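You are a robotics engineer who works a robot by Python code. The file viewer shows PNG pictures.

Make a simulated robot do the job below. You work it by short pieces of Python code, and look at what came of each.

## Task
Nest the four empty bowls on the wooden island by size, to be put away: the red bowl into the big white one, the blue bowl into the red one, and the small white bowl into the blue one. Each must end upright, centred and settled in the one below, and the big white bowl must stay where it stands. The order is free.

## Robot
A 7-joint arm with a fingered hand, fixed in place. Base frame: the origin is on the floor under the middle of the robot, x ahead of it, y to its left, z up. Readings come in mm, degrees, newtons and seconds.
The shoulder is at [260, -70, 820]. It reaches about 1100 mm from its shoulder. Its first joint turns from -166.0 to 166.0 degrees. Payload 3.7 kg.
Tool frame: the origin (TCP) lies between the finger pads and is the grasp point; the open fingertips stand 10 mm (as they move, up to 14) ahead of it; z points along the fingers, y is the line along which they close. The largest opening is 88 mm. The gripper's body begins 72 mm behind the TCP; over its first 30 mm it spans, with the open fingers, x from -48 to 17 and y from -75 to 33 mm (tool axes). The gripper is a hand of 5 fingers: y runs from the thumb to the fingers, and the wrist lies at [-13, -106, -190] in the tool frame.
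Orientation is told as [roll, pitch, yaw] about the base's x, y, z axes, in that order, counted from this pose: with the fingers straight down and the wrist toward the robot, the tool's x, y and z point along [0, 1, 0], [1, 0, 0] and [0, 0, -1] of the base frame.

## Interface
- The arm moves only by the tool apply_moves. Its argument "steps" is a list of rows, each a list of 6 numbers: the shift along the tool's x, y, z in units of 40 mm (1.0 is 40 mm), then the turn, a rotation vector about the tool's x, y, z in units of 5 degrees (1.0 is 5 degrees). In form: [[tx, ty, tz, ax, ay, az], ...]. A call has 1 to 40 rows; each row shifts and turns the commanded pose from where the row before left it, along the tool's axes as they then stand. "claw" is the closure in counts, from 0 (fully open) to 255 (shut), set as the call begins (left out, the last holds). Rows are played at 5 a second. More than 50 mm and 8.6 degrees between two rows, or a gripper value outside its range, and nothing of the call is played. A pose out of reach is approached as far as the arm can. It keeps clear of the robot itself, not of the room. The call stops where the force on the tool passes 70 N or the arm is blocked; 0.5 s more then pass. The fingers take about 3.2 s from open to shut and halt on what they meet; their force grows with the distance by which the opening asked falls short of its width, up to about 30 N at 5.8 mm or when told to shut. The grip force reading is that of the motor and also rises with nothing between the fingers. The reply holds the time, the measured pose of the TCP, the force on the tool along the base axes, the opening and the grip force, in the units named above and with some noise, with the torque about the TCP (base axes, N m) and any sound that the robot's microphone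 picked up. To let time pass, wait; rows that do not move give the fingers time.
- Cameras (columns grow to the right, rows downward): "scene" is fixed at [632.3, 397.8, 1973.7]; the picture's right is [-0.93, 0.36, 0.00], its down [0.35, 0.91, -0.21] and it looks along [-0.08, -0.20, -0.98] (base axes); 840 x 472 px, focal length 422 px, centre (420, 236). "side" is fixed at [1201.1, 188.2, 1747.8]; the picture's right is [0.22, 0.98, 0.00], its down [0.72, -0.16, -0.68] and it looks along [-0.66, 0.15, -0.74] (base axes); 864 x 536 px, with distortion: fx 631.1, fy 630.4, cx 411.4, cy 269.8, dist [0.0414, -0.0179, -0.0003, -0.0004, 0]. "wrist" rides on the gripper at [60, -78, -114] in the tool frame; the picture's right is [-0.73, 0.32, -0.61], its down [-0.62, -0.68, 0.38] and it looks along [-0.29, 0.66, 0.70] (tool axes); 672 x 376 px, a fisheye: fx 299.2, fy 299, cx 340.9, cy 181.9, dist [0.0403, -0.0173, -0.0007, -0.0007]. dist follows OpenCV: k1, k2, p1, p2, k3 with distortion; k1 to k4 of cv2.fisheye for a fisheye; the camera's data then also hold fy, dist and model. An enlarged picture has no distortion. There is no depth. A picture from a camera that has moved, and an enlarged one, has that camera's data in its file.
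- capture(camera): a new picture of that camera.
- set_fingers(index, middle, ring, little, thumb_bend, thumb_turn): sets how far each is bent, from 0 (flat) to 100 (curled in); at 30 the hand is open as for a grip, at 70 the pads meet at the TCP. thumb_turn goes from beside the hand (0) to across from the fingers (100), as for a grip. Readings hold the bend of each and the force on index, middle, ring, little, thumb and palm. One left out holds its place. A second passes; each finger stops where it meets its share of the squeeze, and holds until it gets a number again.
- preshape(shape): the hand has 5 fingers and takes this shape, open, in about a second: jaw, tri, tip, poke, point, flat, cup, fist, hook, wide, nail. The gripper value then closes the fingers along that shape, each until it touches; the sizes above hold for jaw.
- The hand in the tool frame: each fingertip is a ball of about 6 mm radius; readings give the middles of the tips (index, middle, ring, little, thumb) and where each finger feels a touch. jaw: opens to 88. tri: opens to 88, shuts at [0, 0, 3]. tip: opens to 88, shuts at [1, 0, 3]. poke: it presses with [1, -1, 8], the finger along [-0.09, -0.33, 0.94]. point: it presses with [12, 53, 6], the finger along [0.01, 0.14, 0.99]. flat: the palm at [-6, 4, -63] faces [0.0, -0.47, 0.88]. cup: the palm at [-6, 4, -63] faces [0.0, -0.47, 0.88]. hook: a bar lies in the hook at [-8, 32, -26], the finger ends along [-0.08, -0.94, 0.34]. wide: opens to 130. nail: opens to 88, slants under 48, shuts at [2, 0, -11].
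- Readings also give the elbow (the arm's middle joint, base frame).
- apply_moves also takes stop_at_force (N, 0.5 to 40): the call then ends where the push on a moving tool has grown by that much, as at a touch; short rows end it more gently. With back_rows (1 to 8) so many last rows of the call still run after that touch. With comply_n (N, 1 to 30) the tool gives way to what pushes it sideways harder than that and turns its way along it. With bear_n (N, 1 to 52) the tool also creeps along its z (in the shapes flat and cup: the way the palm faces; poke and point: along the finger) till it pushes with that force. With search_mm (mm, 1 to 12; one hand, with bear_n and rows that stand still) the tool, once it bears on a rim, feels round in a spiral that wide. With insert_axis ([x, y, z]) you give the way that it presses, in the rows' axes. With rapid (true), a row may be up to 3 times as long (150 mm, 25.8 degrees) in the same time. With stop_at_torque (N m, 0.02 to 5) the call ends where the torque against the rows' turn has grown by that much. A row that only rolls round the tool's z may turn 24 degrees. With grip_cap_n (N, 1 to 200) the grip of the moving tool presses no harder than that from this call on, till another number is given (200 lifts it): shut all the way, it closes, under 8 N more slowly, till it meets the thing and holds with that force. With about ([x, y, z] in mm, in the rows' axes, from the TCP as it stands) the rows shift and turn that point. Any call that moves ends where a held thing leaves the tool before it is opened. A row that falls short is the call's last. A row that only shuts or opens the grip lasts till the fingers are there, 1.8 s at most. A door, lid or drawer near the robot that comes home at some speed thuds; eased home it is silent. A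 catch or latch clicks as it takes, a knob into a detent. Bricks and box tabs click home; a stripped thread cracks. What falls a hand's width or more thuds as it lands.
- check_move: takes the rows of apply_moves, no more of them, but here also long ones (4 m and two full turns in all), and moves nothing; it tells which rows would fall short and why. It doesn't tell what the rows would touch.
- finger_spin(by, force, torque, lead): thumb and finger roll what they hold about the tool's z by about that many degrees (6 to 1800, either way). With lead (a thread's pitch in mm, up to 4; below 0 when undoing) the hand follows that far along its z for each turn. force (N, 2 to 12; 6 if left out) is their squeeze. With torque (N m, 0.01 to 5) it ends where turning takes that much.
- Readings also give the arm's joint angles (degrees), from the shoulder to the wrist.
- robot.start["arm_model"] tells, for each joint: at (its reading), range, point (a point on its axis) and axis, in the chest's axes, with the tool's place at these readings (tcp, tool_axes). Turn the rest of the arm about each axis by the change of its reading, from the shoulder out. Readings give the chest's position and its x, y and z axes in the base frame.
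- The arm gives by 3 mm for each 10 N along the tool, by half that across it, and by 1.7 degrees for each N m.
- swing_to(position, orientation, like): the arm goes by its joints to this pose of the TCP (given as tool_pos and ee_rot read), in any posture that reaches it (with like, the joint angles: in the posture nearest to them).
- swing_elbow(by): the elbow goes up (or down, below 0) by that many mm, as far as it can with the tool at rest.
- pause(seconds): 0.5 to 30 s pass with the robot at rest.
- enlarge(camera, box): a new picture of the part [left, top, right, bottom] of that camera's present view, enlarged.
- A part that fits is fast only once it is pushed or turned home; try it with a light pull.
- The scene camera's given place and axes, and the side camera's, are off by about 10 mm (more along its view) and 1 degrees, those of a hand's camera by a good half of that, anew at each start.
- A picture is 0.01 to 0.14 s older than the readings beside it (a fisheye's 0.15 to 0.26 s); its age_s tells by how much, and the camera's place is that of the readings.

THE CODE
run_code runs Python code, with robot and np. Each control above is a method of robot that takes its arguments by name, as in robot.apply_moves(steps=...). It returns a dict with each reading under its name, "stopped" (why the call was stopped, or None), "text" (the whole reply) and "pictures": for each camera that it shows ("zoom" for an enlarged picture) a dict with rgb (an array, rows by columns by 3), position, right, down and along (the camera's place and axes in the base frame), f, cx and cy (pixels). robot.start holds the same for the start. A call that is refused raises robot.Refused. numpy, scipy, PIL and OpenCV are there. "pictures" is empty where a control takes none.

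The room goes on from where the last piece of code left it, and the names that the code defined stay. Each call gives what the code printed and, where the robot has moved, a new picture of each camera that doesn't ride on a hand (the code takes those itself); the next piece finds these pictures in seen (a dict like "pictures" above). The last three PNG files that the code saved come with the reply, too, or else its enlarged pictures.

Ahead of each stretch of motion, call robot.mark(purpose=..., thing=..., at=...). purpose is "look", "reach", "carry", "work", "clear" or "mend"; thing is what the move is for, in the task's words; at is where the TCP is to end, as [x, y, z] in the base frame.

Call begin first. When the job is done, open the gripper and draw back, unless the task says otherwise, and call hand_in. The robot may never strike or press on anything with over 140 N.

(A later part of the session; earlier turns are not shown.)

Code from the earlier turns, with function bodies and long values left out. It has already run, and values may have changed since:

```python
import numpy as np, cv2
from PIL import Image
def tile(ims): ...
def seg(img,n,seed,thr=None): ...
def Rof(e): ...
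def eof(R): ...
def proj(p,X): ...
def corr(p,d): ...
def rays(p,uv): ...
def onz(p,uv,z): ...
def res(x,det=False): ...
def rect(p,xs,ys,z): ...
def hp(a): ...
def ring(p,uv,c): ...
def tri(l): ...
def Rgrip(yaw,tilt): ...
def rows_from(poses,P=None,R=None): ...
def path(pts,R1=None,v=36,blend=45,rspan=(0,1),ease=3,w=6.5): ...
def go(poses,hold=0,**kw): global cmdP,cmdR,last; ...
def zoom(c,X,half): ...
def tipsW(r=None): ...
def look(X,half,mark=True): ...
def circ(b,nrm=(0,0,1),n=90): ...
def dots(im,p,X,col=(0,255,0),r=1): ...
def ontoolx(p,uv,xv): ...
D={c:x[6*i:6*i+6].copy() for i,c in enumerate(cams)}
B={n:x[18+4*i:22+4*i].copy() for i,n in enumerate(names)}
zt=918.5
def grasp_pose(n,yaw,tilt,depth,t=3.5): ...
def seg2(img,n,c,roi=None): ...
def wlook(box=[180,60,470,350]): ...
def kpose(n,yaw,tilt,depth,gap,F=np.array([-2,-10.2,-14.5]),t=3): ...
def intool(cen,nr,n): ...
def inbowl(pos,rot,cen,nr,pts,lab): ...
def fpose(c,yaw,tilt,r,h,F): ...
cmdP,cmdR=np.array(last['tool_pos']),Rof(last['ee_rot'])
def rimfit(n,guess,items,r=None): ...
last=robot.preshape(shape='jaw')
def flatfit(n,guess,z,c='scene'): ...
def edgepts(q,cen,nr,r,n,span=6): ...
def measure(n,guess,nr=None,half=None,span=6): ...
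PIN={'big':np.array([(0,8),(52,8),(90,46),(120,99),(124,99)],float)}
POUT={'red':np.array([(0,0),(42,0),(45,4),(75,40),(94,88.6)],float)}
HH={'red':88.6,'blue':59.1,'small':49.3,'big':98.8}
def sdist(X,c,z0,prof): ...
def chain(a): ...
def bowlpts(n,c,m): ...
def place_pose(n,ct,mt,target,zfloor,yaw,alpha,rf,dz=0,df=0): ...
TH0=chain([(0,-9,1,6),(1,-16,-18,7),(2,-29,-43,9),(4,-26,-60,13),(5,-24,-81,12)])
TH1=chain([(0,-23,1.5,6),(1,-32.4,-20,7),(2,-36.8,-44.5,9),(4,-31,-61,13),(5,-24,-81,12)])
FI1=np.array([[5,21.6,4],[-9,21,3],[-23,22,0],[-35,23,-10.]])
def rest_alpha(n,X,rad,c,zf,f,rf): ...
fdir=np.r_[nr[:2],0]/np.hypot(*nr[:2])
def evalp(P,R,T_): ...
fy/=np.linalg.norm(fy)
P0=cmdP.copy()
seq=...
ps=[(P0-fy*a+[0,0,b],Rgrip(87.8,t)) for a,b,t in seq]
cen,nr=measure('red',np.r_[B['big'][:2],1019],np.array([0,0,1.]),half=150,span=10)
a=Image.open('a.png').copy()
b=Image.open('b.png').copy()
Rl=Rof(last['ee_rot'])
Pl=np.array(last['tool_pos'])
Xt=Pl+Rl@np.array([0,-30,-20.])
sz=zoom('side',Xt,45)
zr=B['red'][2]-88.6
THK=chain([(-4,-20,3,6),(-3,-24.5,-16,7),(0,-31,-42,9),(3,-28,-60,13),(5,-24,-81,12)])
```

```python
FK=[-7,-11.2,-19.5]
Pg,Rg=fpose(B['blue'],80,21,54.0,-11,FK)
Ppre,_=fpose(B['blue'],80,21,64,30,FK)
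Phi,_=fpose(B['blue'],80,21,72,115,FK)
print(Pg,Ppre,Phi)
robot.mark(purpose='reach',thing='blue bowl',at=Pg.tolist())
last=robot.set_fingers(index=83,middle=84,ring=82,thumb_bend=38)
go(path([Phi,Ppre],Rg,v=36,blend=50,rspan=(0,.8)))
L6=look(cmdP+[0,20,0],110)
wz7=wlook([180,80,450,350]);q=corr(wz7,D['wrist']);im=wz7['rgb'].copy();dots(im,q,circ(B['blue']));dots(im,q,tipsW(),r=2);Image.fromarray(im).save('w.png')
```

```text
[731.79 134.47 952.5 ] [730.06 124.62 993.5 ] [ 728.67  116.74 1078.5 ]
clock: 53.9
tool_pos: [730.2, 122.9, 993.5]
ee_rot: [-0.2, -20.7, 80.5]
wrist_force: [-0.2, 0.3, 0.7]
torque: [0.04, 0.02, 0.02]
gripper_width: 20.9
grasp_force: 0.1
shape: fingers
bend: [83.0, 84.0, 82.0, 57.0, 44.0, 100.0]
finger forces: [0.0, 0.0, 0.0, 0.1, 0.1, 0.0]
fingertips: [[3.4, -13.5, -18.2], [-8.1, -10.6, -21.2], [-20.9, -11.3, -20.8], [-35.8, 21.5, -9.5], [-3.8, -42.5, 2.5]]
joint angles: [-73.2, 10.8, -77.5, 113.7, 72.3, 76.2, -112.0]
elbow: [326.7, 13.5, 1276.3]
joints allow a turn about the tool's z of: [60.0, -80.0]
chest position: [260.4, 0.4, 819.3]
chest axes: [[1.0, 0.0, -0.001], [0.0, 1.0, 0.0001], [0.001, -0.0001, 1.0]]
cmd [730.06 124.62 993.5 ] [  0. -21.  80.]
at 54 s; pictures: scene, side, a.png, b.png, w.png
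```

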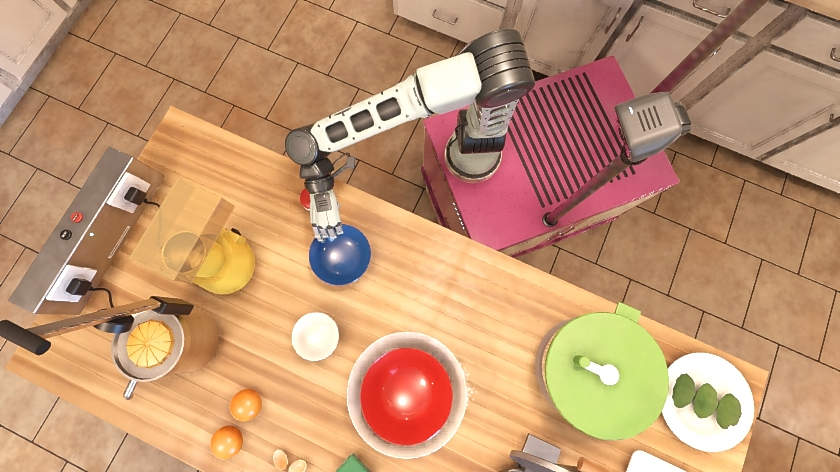

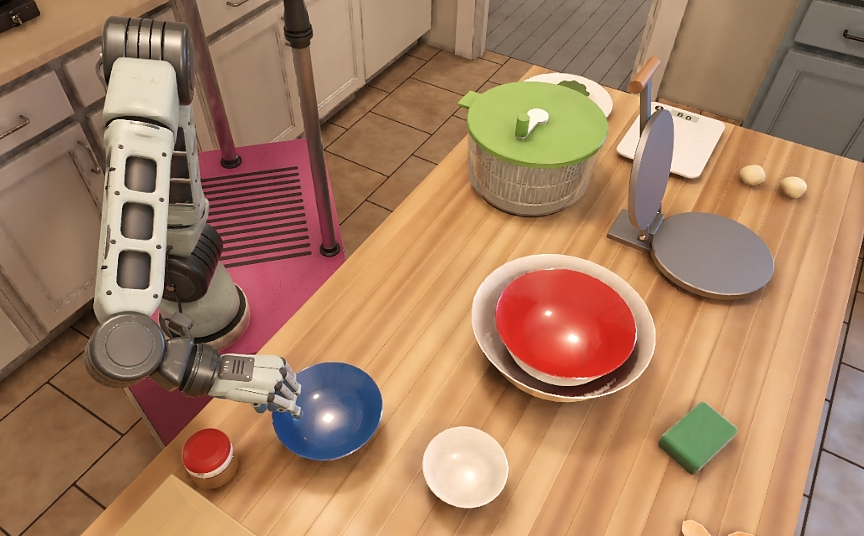

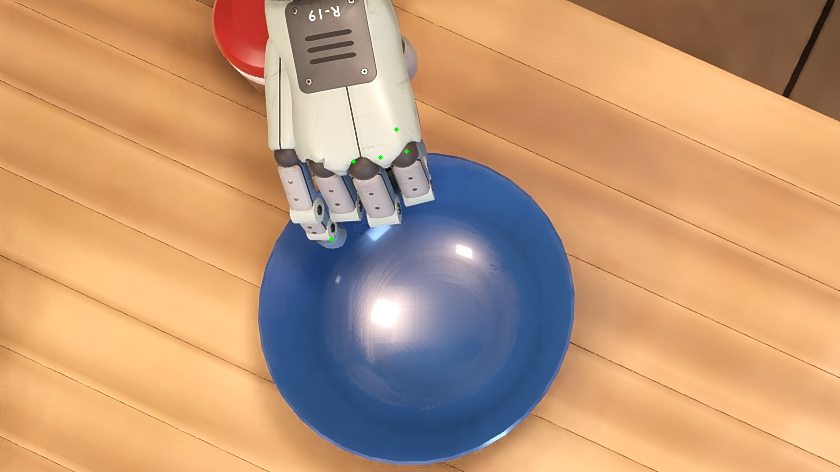

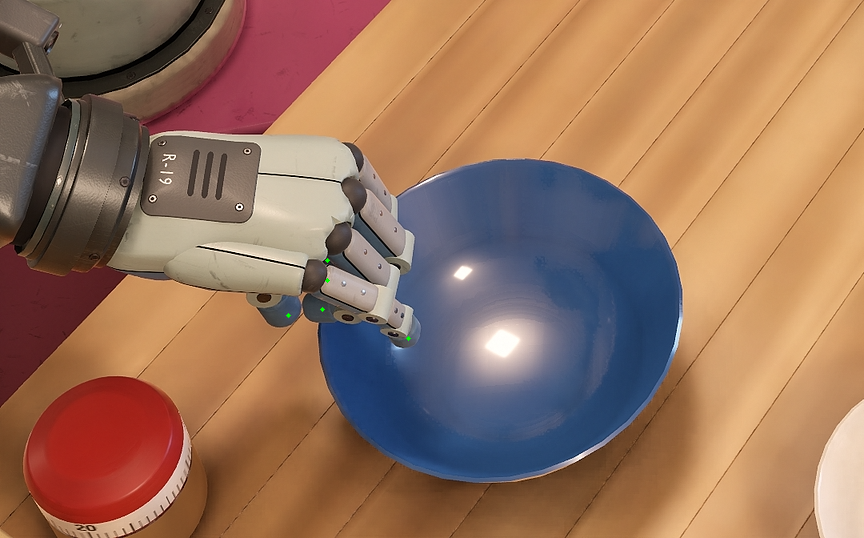

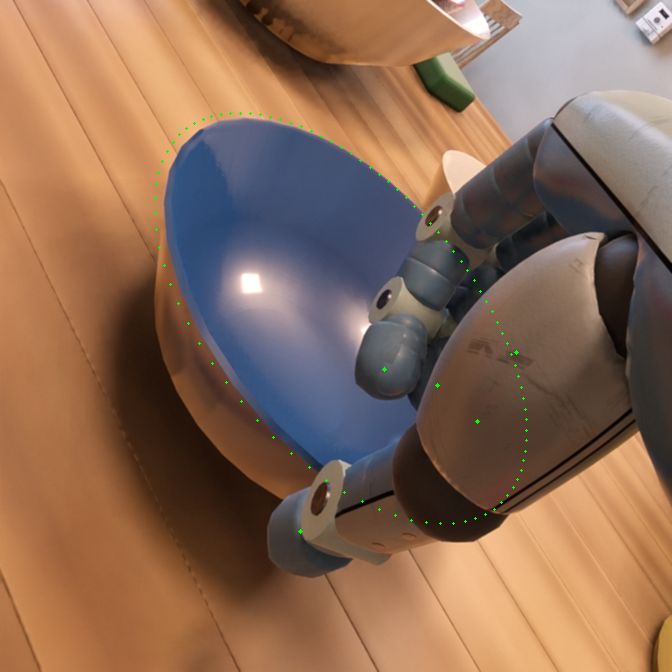

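```python
Pg,Rg=fpose(B['blue'],80,21,51.3,-11.5,FK)
robot.mark(purpose='reach',thing='blue bowl',at=Pg.tolist())
go(path([Pg],Rg,v=12,ease=2))
if np.linalg.norm(last['wrist_force'])<4:
    last=robot.set_fingers(thumb_bend=72); print(last['text'])
cen,nr=measure('blue',B['blue'][:3],np.array([0,0,1.]),span=10); intool(cen,nr,'blue')
wz7=wlook([180,80,450,350])
```

```text
clock: 55.5
tool_pos: [733.5, 136.6, 951.9]
ee_rot: [-0.2, -20.7, 80.5]
wrist_force: [-0.3, 0.8, 0.0]
torque: [-0.01, 0.01, -0.01]
gripper_width: 20.9
grasp_force: 0.3
shape: fingers
bend: [83.0, 84.0, 82.0, 57.0, 44.0, 100.0]
finger forces: [0.2, 0.0, 0.1, 0.0, 0.0, 0.1]
fingertips: [[3.4, -13.5, -18.2], [-8.1, -10.6, -21.2], [-20.9, -11.3, -20.8], [-35.8, 21.5, -9.5], [-3.8, -42.5, 2.5]]
joint angles: [-69.6, 15.4, -74.1, 116.9, 77.3, 76.8, -117.6]
elbow: [345.0, 41.7, 1266.8]
joints allow a turn about the tool's z of: [270.0, -80.0]
chest position: [260.4, 0.5, 819.3]
chest axes: [[1.0, 0.0, -0.001], [0.0, 1.0, 0.0], [0.001, 0.0, 1.0]]
cmd [732.26 137.13 952.  ] [  0. -21.  80.]
clock: 56.7
tool_pos: [733.3, 136.6, 951.9]
ee_rot: [-0.2, -20.6, 80.5]
wrist_force: [-0.1, 0.5, 0.5]
mean force: [-0.41, -0.63, 0.51]
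torque: [-0.09, 0.01, 0.01]
gripper_width: 8.6
grasp_force: 32.9
shape: fingers
bend: [81.0, 84.0, 81.0, 57.0, 70.0, 100.0]
finger forces: [23.7, 0.1, 10.5, 0.0, 31.6, 0.0]
fingertips: [[3.6, -8.1, -15.4], [-8.1, -10.6, -21.2], [-21.2, -11.0, -19.3], [-35.8, 21.5, -9.5], [0.8, -19.7, 5.7]]
touch: [[7.2, -13.1, -9.5], -, [-23.8, -15.9, -16.2], -, [0.7, -18.6, -18.2]]
joint angles: [-69.7, 15.4, -74.2, 116.9, 77.1, 76.7, -117.5]
elbow: [343.0, 38.4, 1269.1]
chest position: [260.4, 0.5, 819.3]
chest axes: [[1.0, 0.0, -0.001], [0.0, 1.0, 0.0], [0.001, 0.0, 1.0]]
blue centre [748.4  172.89 978.66] normal [0.004, -0.007, 1.0] tilt 0.5 inl 0.91
blue centre [748.4  172.89 978.62] normal [0.004, -0.008, 1.0] tilt 0.5 inl 0.95
in tool: centre [ -8.94  45.24 -11.51] normal [-0.009, 0.345, -0.939] rim at x=0 [  0.   -23.79 -36.96]
at 57 s; pictures: scene, side, a.png, b.png, w.png
```

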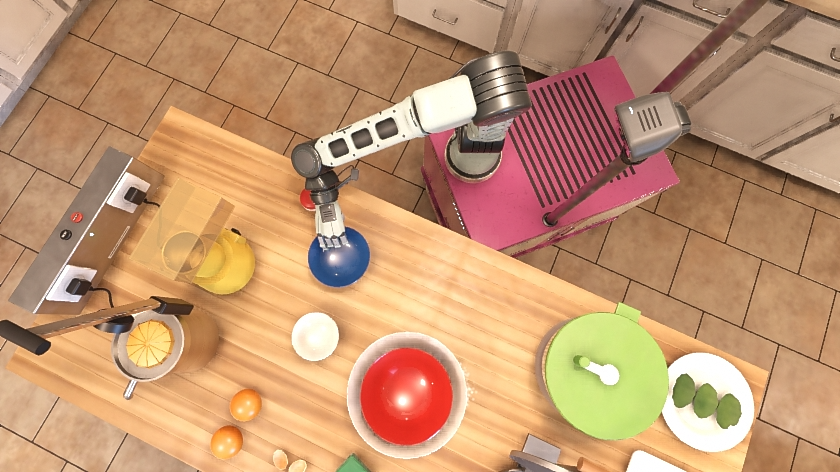

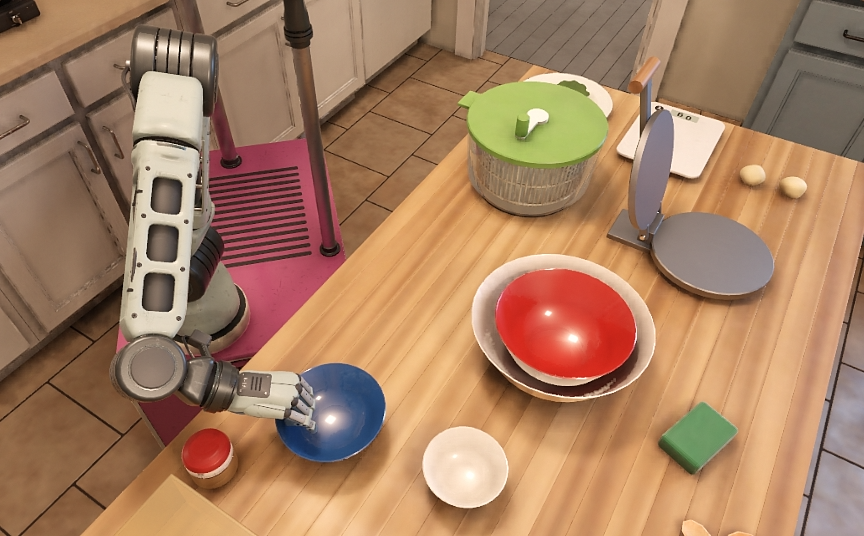

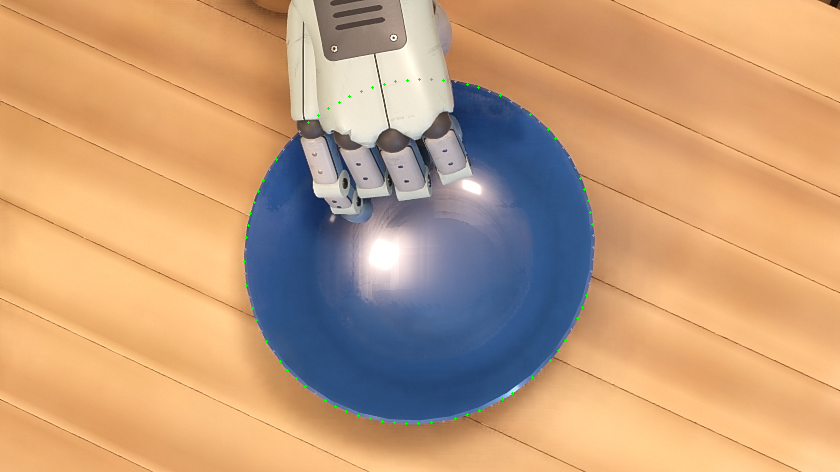

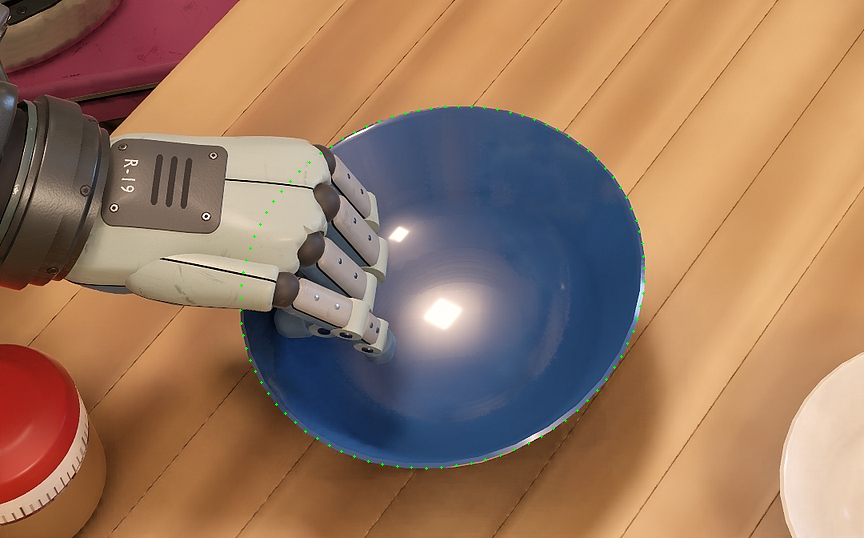

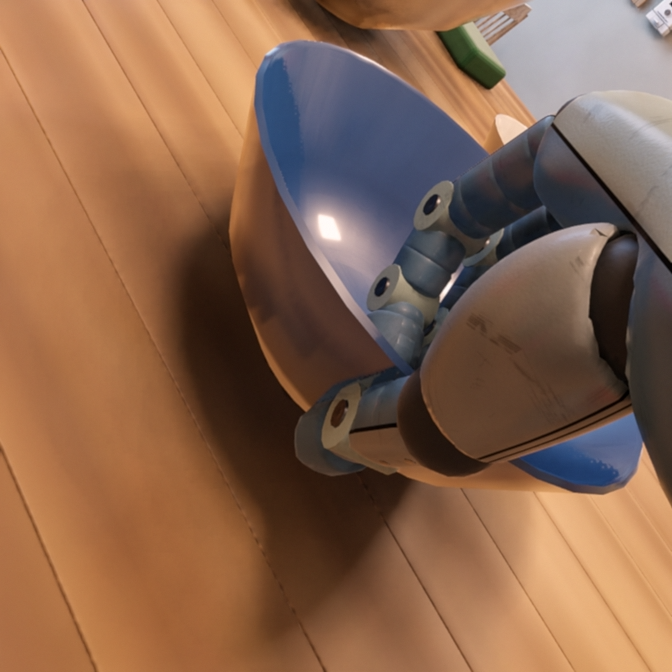

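```python
robot.mark(purpose='carry',thing='blue bowl',at=[691,481,986])
go(path([cmdP+[0,0,30]],v=9,ease=3),hold=2)
cen,nr=measure('blue',cen+[0,0,22]); ct,mt=intool(cen,nr,'blue')
print('lowest',cen[2]-59.1*nr[2]-32*np.hypot(*nr[:2])-zt)
wz7=wlook([180,80,450,350])
```

```text
clock: 58.3
tool_pos: [732.9, 137.0, 982.7]
ee_rot: [0.0, -20.5, 80.3]
wrist_force: [-0.4, 0.0, -2.4]
mean force: [-0.27, -0.05, -2.48]
torque: [-0.07, 0.05, 0.02]
gripper_width: 8.6
grasp_force: 29.6
shape: fingers
bend: [81.0, 84.0, 82.0, 57.0, 70.0, 99.0]
finger forces: [22.2, 0.0, 7.4, 0.0, 29.1, 0.1]
fingertips: [[4.0, -6.7, -15.8], [-8.1, -10.6, -21.2], [-20.9, -10.9, -19.6], [-35.8, 21.5, -9.5], [2.0, -19.1, 5.4]]
touch: [[7.0, -11.5, -9.2], -, [-22.7, -17.3, -15.4], -, [0.2, -16.6, 3.5]]
joint angles: [-72.5, 12.8, -76.0, 114.1, 74.3, 75.9, -112.8]
elbow: [333.2, 26.8, 1271.0]
joints allow a turn about the tool's z of: [260.0, -80.0]
chest position: [260.5, 0.5, 819.3]
chest axes: [[1.0, 0.0, -0.0011], [0.0, 1.0, 0.0], [0.0011, 0.0, 1.0]]
cmd [732.26 137.13 982.  ] [  0. -21.  80.]
blue centre [ 756.33  179.91 1002.37] normal [-0.053, -0.35, 0.935] tilt 20.7 inl 0.16
blue centre [754.57 177.16 998.74] normal [-0.06, -0.291, 0.955] tilt 17.3 inl 0.34
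blue centre [754.75 176.01 997.66] normal [-0.067, -0.251, 0.966] tilt 15.0 inl 0.47
in tool: centre [-14.97  44.7    0.75] normal [0.023, 0.096, -0.995] rim at x=0 [ -0.04 -27.59  -5.9 ]
lowest 13.78039091285359
at 58 s; pictures: scene, side, a.png, b.png, w.png
```

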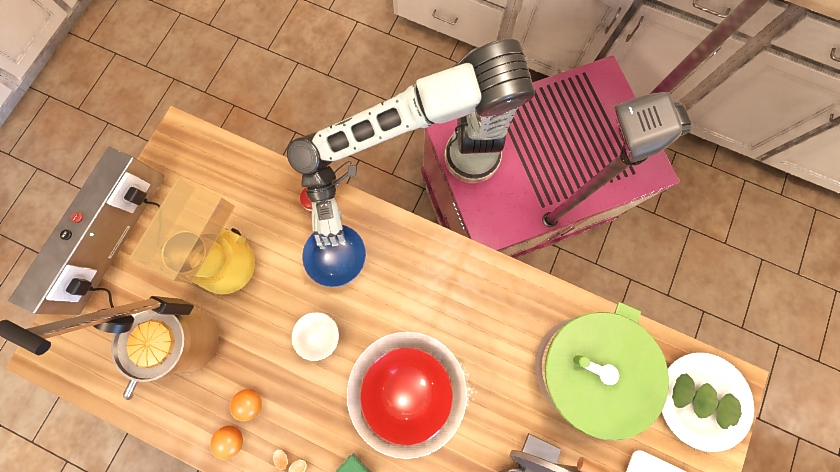

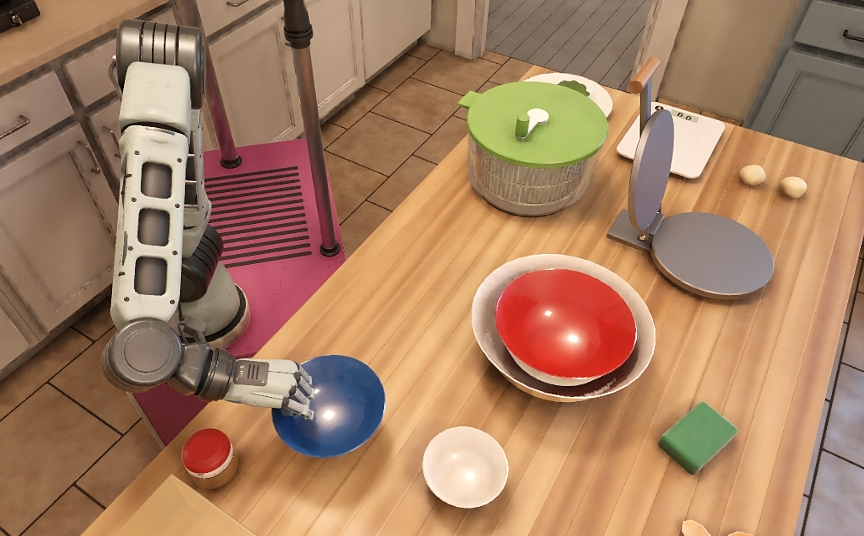

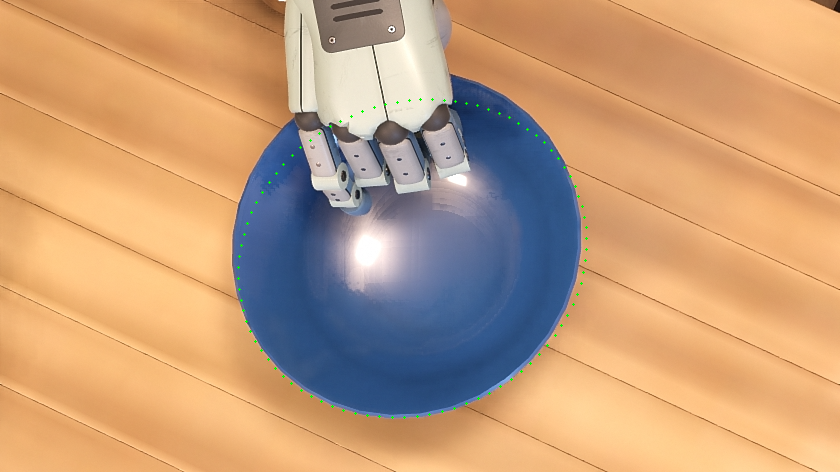

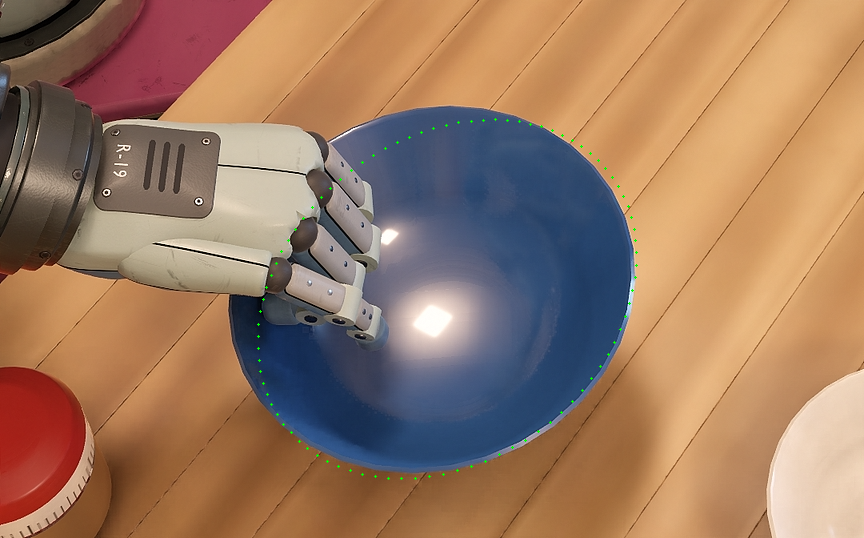

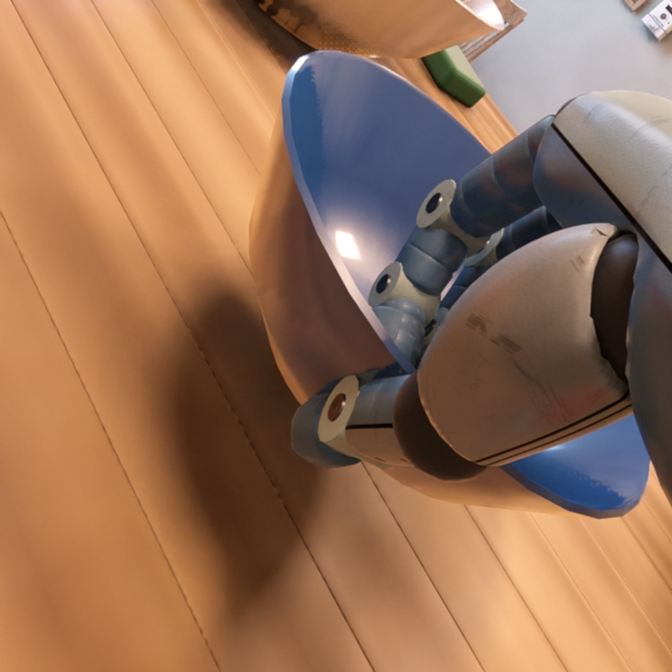

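```python
cen,nr=measure('blue',[755,172,1005],np.array([.04,.03,1.]),span=9)
cen,nr=measure('blue',cen,nr,span=4); ct,mt=intool(cen,nr,'blue')
print('lowest',cen[2]-59.1*nr[2]-32*np.hypot(*nr[:2])-zt)
THK=chain([(2,-21.5,4,6),(2,-24.5,-15,7),(2,-31,-42,9),(4,-28,-60,13),(5,-24,-81,12)])
for al in (5,6,7,8,9,10):
    P,R=place_pose('blue',ct,mt,B['red'],zr+11,65,al,32)
    bp=bowlpts('blue',P+R@ct,R@mt);bp=bp[bp[:,2]>zr+25]
    print(' ',al,P,eof(R),'thumb',(sdist(P+THK[:,:3]@R.T,B['red'],zr,PIN['red'])-THK[:,3]).min().round(1),'wall',sdist(bp,B['red'],zr,PIN['red']).min().round(1))
```

```text
blue centre [ 754.8   172.47 1006.48] normal [0.035, -0.009, 0.999] tilt 2.1 inl 0.91
blue centre [ 754.77  172.47 1006.47] normal [0.036, -0.008, 0.999] tilt 2.1 inl 0.94
blue centre [ 754.78  172.46 1006.42] normal [0.036, -0.008, 0.999] tilt 2.1 inl 0.93
blue centre [ 754.77  172.46 1006.41] normal [0.036, -0.008, 0.999] tilt 2.1 inl 0.96
in tool: centre [-15.58  44.49  -8.68] normal [-0.037, 0.348, -0.937] rim at x=0 [  0.21 -23.19 -34.43]
lowest 27.655380421149857
  5 [685.24 484.17 982.52] [ -0.36 -15.7   85.99] thumb 0.9 wall 4.2
  6 [685.55 484.83 983.73] [  0.01 -14.76  85.9 ] thumb 2.8 wall 3.6
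  7 [685.87 485.51 984.94] [  0.37 -13.83  85.81] thumb 4.7 wall 2.7
  8 [686.19 486.21 986.13] [  0.74 -12.89  85.72] thumb 6.7 wall 1.5
  9 [686.53 486.93 987.3 ] [  1.1  -11.96  85.64] thumb 8.7 wall 0.3
  10 [686.87 487.66 988.47] [  1.46 -11.02  85.57] thumb 10.7 wall -0.8
at 58 s; pictures: a.png, b.png
```

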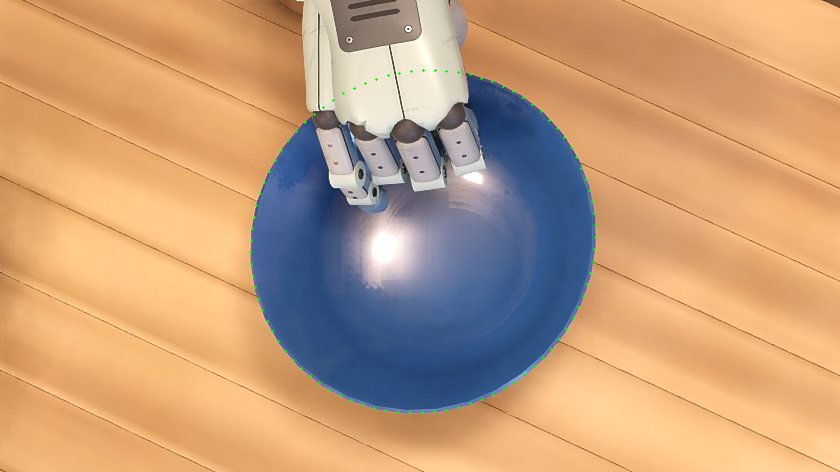

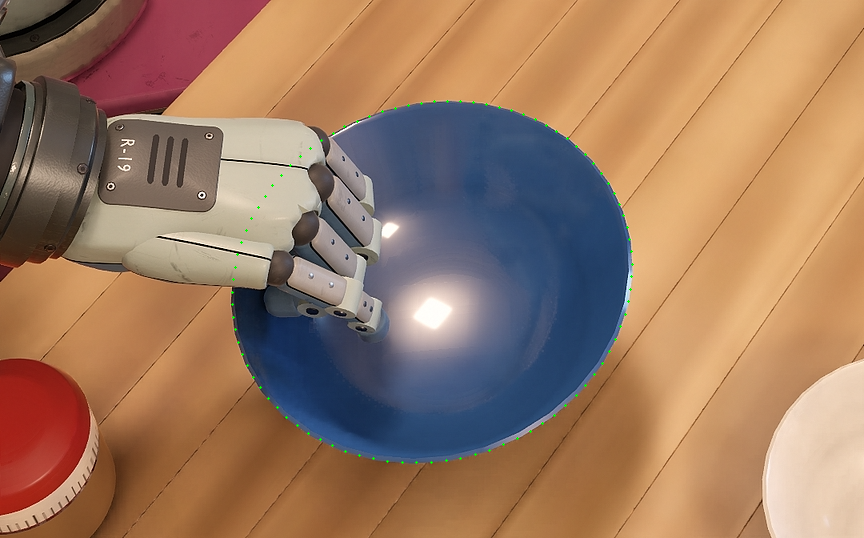

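```python
Pp,Rp=place_pose('blue',ct,mt,B['red'],zr+11,62,7.5,32,df=-1)
robot.mark(purpose='carry',thing='blue bowl',at=Pp.tolist())
ps=path([[730,160,1060],[712,300,1098],np.r_[Pp[:2],1098],Pp+[0,0,40]],Rp,v=28,blend=45,rspan=(0.1,.8),ease=4)
cl=np.array([(sdist(bowlpts('blue',p+r@ct,r@mt),B['big'],zt,PIN['big']).min().round(),sdist(bowlpts('blue',p+r@ct,r@mt),B['red'],zr,PIN['red']).min().round()) for p,r in ps]);print(cl.T)
if cl.min()>14:
    go(ps,hold=2)
    Rl=Rof(last['ee_rot']);Pl=np.array(last['tool_pos'])
    cen,nr=measure('blue',Pl+Rl@ct,Rl@mt,span=8,half=140); ct,mt=intool(cen,nr,'blue')
    wz7=wlook([180,80,450,350])
```

```text
[[149. 145. 142. 137. 124. 105.  85.  70.  54.  42.  39.  39.  42.  51.  68.  80.  64.  53.  46.  43.]
 [182. 178. 174. 167. 154. 134. 112.  93.  77.  60.  43.  37.  37.  39.  46.  57.  42.  31.  24.  20.]]
clock: 62.8
tool_pos: [682.9, 486.7, 1023.4]
ee_rot: [0.2, -13.2, 83.0]
wrist_force: [0.5, -0.5, -2.7]
mean force: [0.08, 0.22, -2.67]
torque: [-0.08, 0.04, -0.04]
gripper_width: 7.0
grasp_force: 27.1
shape: fingers
bend: [80.0, 84.0, 82.0, 57.0, 70.0, 98.0]
finger forces: [22.0, 0.1, 5.6, 0.1, 27.4, 0.1]
fingertips: [[3.7, -6.5, -13.5], [-8.1, -10.6, -21.2], [-20.3, -12.8, -21.2], [-35.8, 21.5, -9.5], [4.1, -19.0, 4.7]]
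touch: [[6.8, -12.6, -9.5], -, [-23.3, -18.7, -17.2], -, [1.7, -15.2, 4.0]]
joint angles: [-89.8, 29.1, -66.6, 88.5, 76.8, 62.3, -78.9]
elbow: [299.4, 174.5, 1219.6]
joints allow a turn about the tool's z of: [160.0, -100.0]
chest position: [260.6, -0.3, 818.9]
chest axes: [[1.0, 0.0, -0.001], [-0.0001, 1.0, -0.0007], [0.001, 0.0007, 1.0]]
cmd [ 683.86  485.82 1025.53] [  0.56 -13.36  82.76]
blue centre [ 705.22  521.83 1041.75] normal [0.122, 0.085, 0.989] tilt 8.6 inl 0.8
blue centre [ 705.27  521.7  1040.95] normal [0.127, 0.071, 0.989] tilt 8.3 inl 0.91
in tool: centre [-17.91  40.48  -8.59] normal [-0.114, 0.309, -0.944] rim at x=0 [ -0.07 -27.22 -32.92]
at 63 s; pictures: scene, side, a.png, b.png, w.png
```

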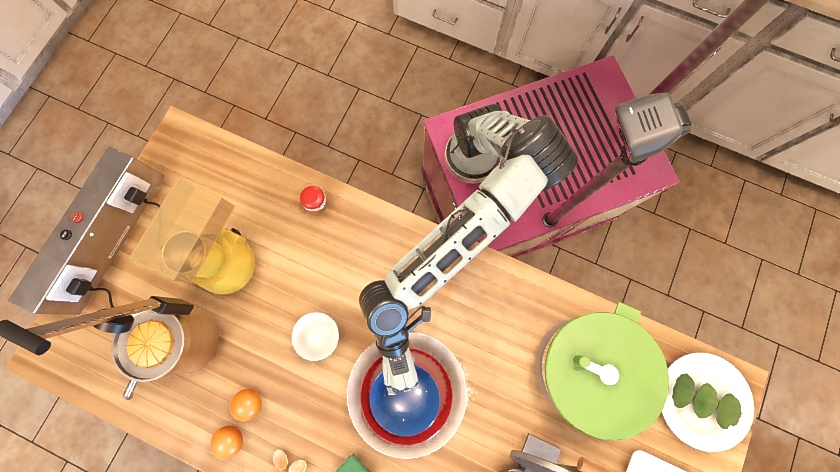

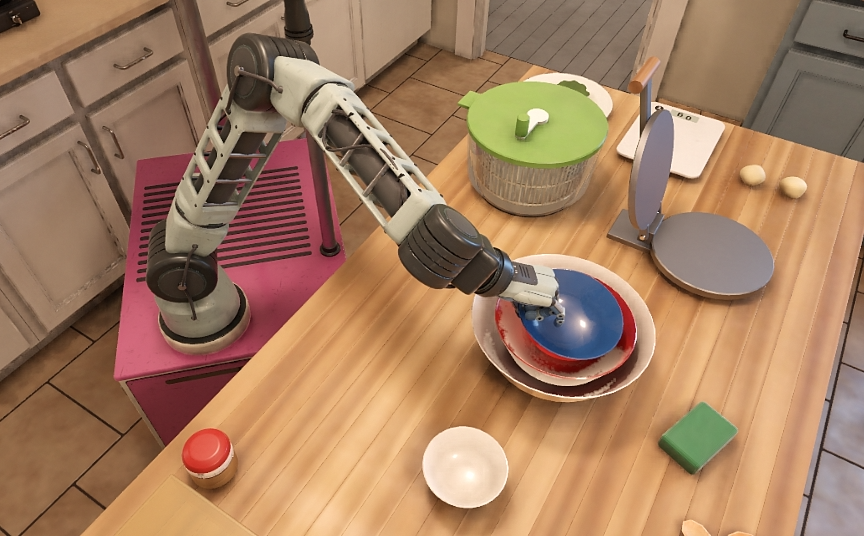

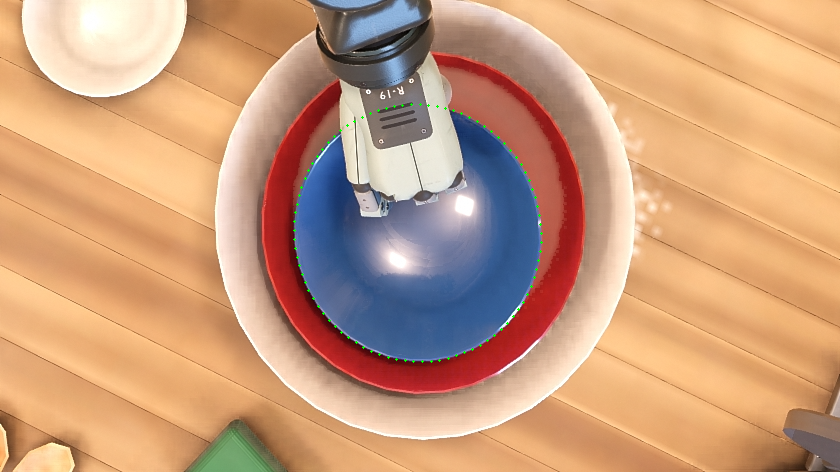

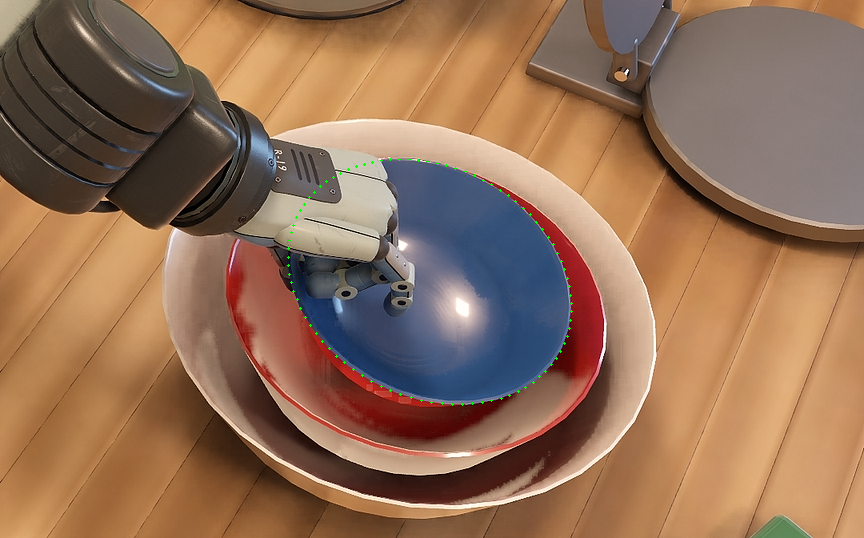

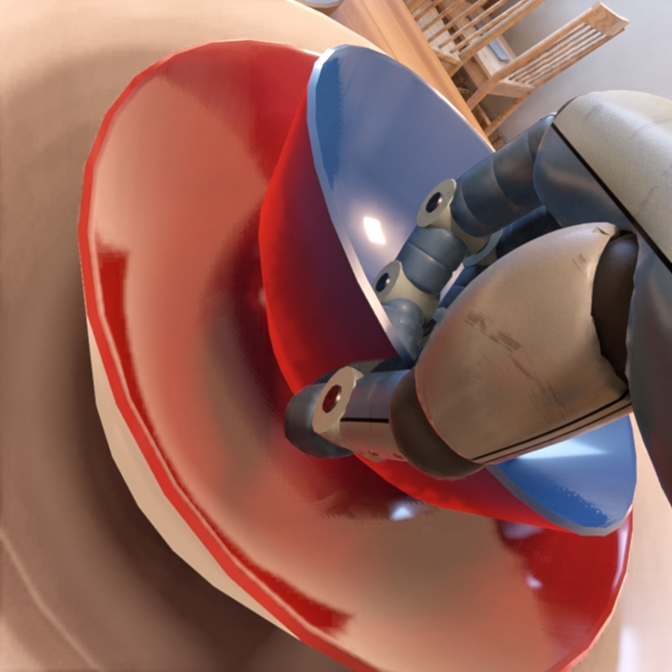

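```python
q=corr(wz7,D['wrist'])
im=wz7['rgb'].copy();dots(im,q,circ(B['red']));dots(im,q,circ(np.r_[cen,74.1],nr),(255,255,0));Image.fromarray(im).resize((1100,1100),Image.LANCZOS).save('w.png')
print('foot',cen-59.1*nr-B['red'][:3])
for al in (6,7,8,9):
    P,R=place_pose('blue',ct,mt,B['red'],zr+11,60,al,32)
    bp=bowlpts('blue',P+R@ct,R@mt);bp=bp[bp[:,2]>zr+25]
    print(' ',al,P,eof(R),'thumb',(sdist(P+THK[:,:3]@R.T,B['red'],zr,PIN['red'])-THK[:,3]).min().round(1),'wall',sdist(bp,B['red'],zr,PIN['red']).min().round(1))
```

```text
foot [ -3.55  -1.14 -36.46]
  6 [683.94 488.54 984.98] [ -4.24 -12.58  84.75] thumb 7.0 wall 3.6
  7 [684.32 489.21 986.14] [ -3.81 -11.67  84.66] thumb 9.0 wall 2.7
  8 [684.72 489.89 987.29] [ -3.38 -10.76  84.58] thumb 10.9 wall 1.5
  9 [685.12 490.6  988.42] [-2.96 -9.85 84.5 ] thumb 12.9 wall 0.3
at 63 s; pictures: w.png
```

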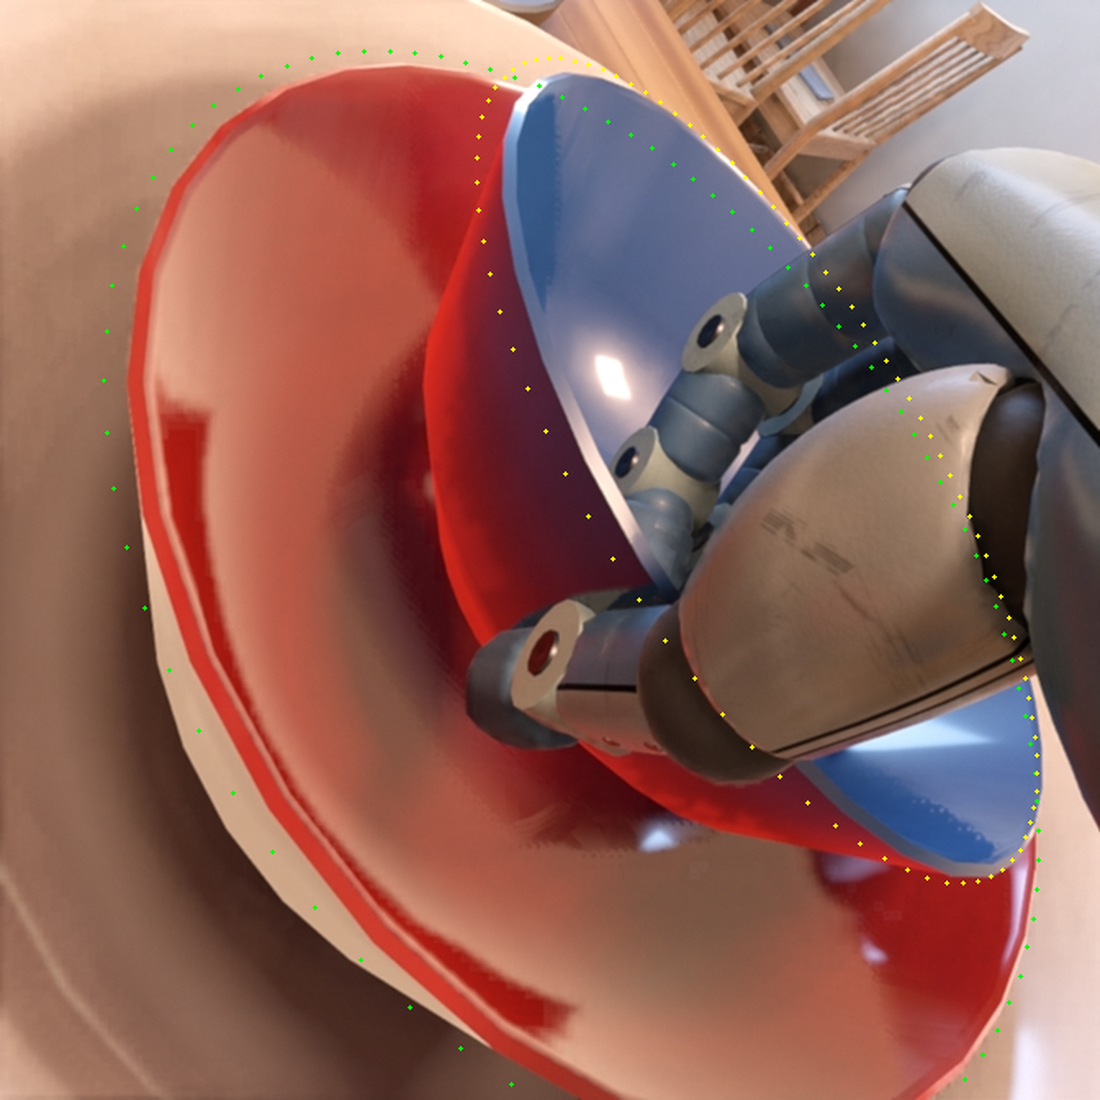

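```python
Pp,Rp=place_pose('blue',ct,mt,B['red'],zr+11,59,7.5,32,df=-1)
off=(Pl-cmdP)*[1,1,0]
robot.mark(purpose='carry',thing='blue bowl',at=Pp.tolist())
go(path([Pp-off+[0,0,12],Pp-off+[0,0,-7]],Rp,v=4.5,ease=2,blend=8,rspan=(0,.6)),stop_at_force=1.6)
Rl=Rof(last['ee_rot']);Pl=np.array(last['tool_pos'])
cen,nr=measure('blue',Pl+Rl@ct,Rl@mt,span=5,half=140); intool(cen,nr,'blue')
print('foot',cen-59.1*nr-B['red'][:3],'lowest',cen[2]-59.1*nr[2]-32*np.hypot(*nr[:2])-zr)
wz7=wlook([180,80,450,350])
```

```text
clock: 65.8
tool_pos: [685.8, 487.6, 983.3]
ee_rot: [-3.7, -11.1, 83.8]
wrist_force: [-0.3, -0.1, -1.8]
torque: [-0.05, 0.01, -0.01]
gripper_width: 7.1
grasp_force: 30.1
shape: fingers
bend: [80.0, 84.0, 83.0, 57.0, 70.0, 98.0]
finger forces: [23.9, 0.0, 6.1, 0.1, 29.6, 0.0]
fingertips: [[3.4, -5.5, -13.7], [-8.1, -10.6, -21.2], [-20.3, -12.8, -21.2], [-35.8, 21.5, -9.5], [5.4, -18.0, 3.6]]
touch: [[6.8, -11.4, -9.4], -, [-22.6, -19.4, -18.1], -, [2.1, -19.2, -18.3]]
joint angles: [-91.4, 30.7, -66.6, 92.3, 77.8, 57.9, -84.4]
elbow: [290.7, 183.2, 1212.7]
joints allow a turn about the tool's z of: [180.0, -120.0]
chest position: [260.6, -0.3, 818.9]
chest axes: [[1.0, 0.0, -0.001], [0.0, 1.0, -0.0007], [0.001, 0.0007, 1.0]]
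stopped in row 12: the force on the tool changed by as much as was asked; the commanded pose now lies on the row's line, as far along as the tool got
cmd [685.8 487.6 983.3] [ -3.7 -11.1  83.8]
blue centre [ 705.46  522.91 1002.67] normal [0.07, 0.083, 0.994] tilt 6.2 inl 0.74
blue centre [ 705.43  522.9  1002.65] normal [0.069, 0.082, 0.994] tilt 6.2 inl 0.81
in tool: centre [-16.43  40.24 -10.79] normal [-0.121, 0.279, -0.953] rim at x=0 [  0.04 -28.51 -33.02]
foot [  0.04  -0.62 -75.04] lowest 10.127207002256569
at 66 s; pictures: scene, side, a.png, b.png, w.png
```

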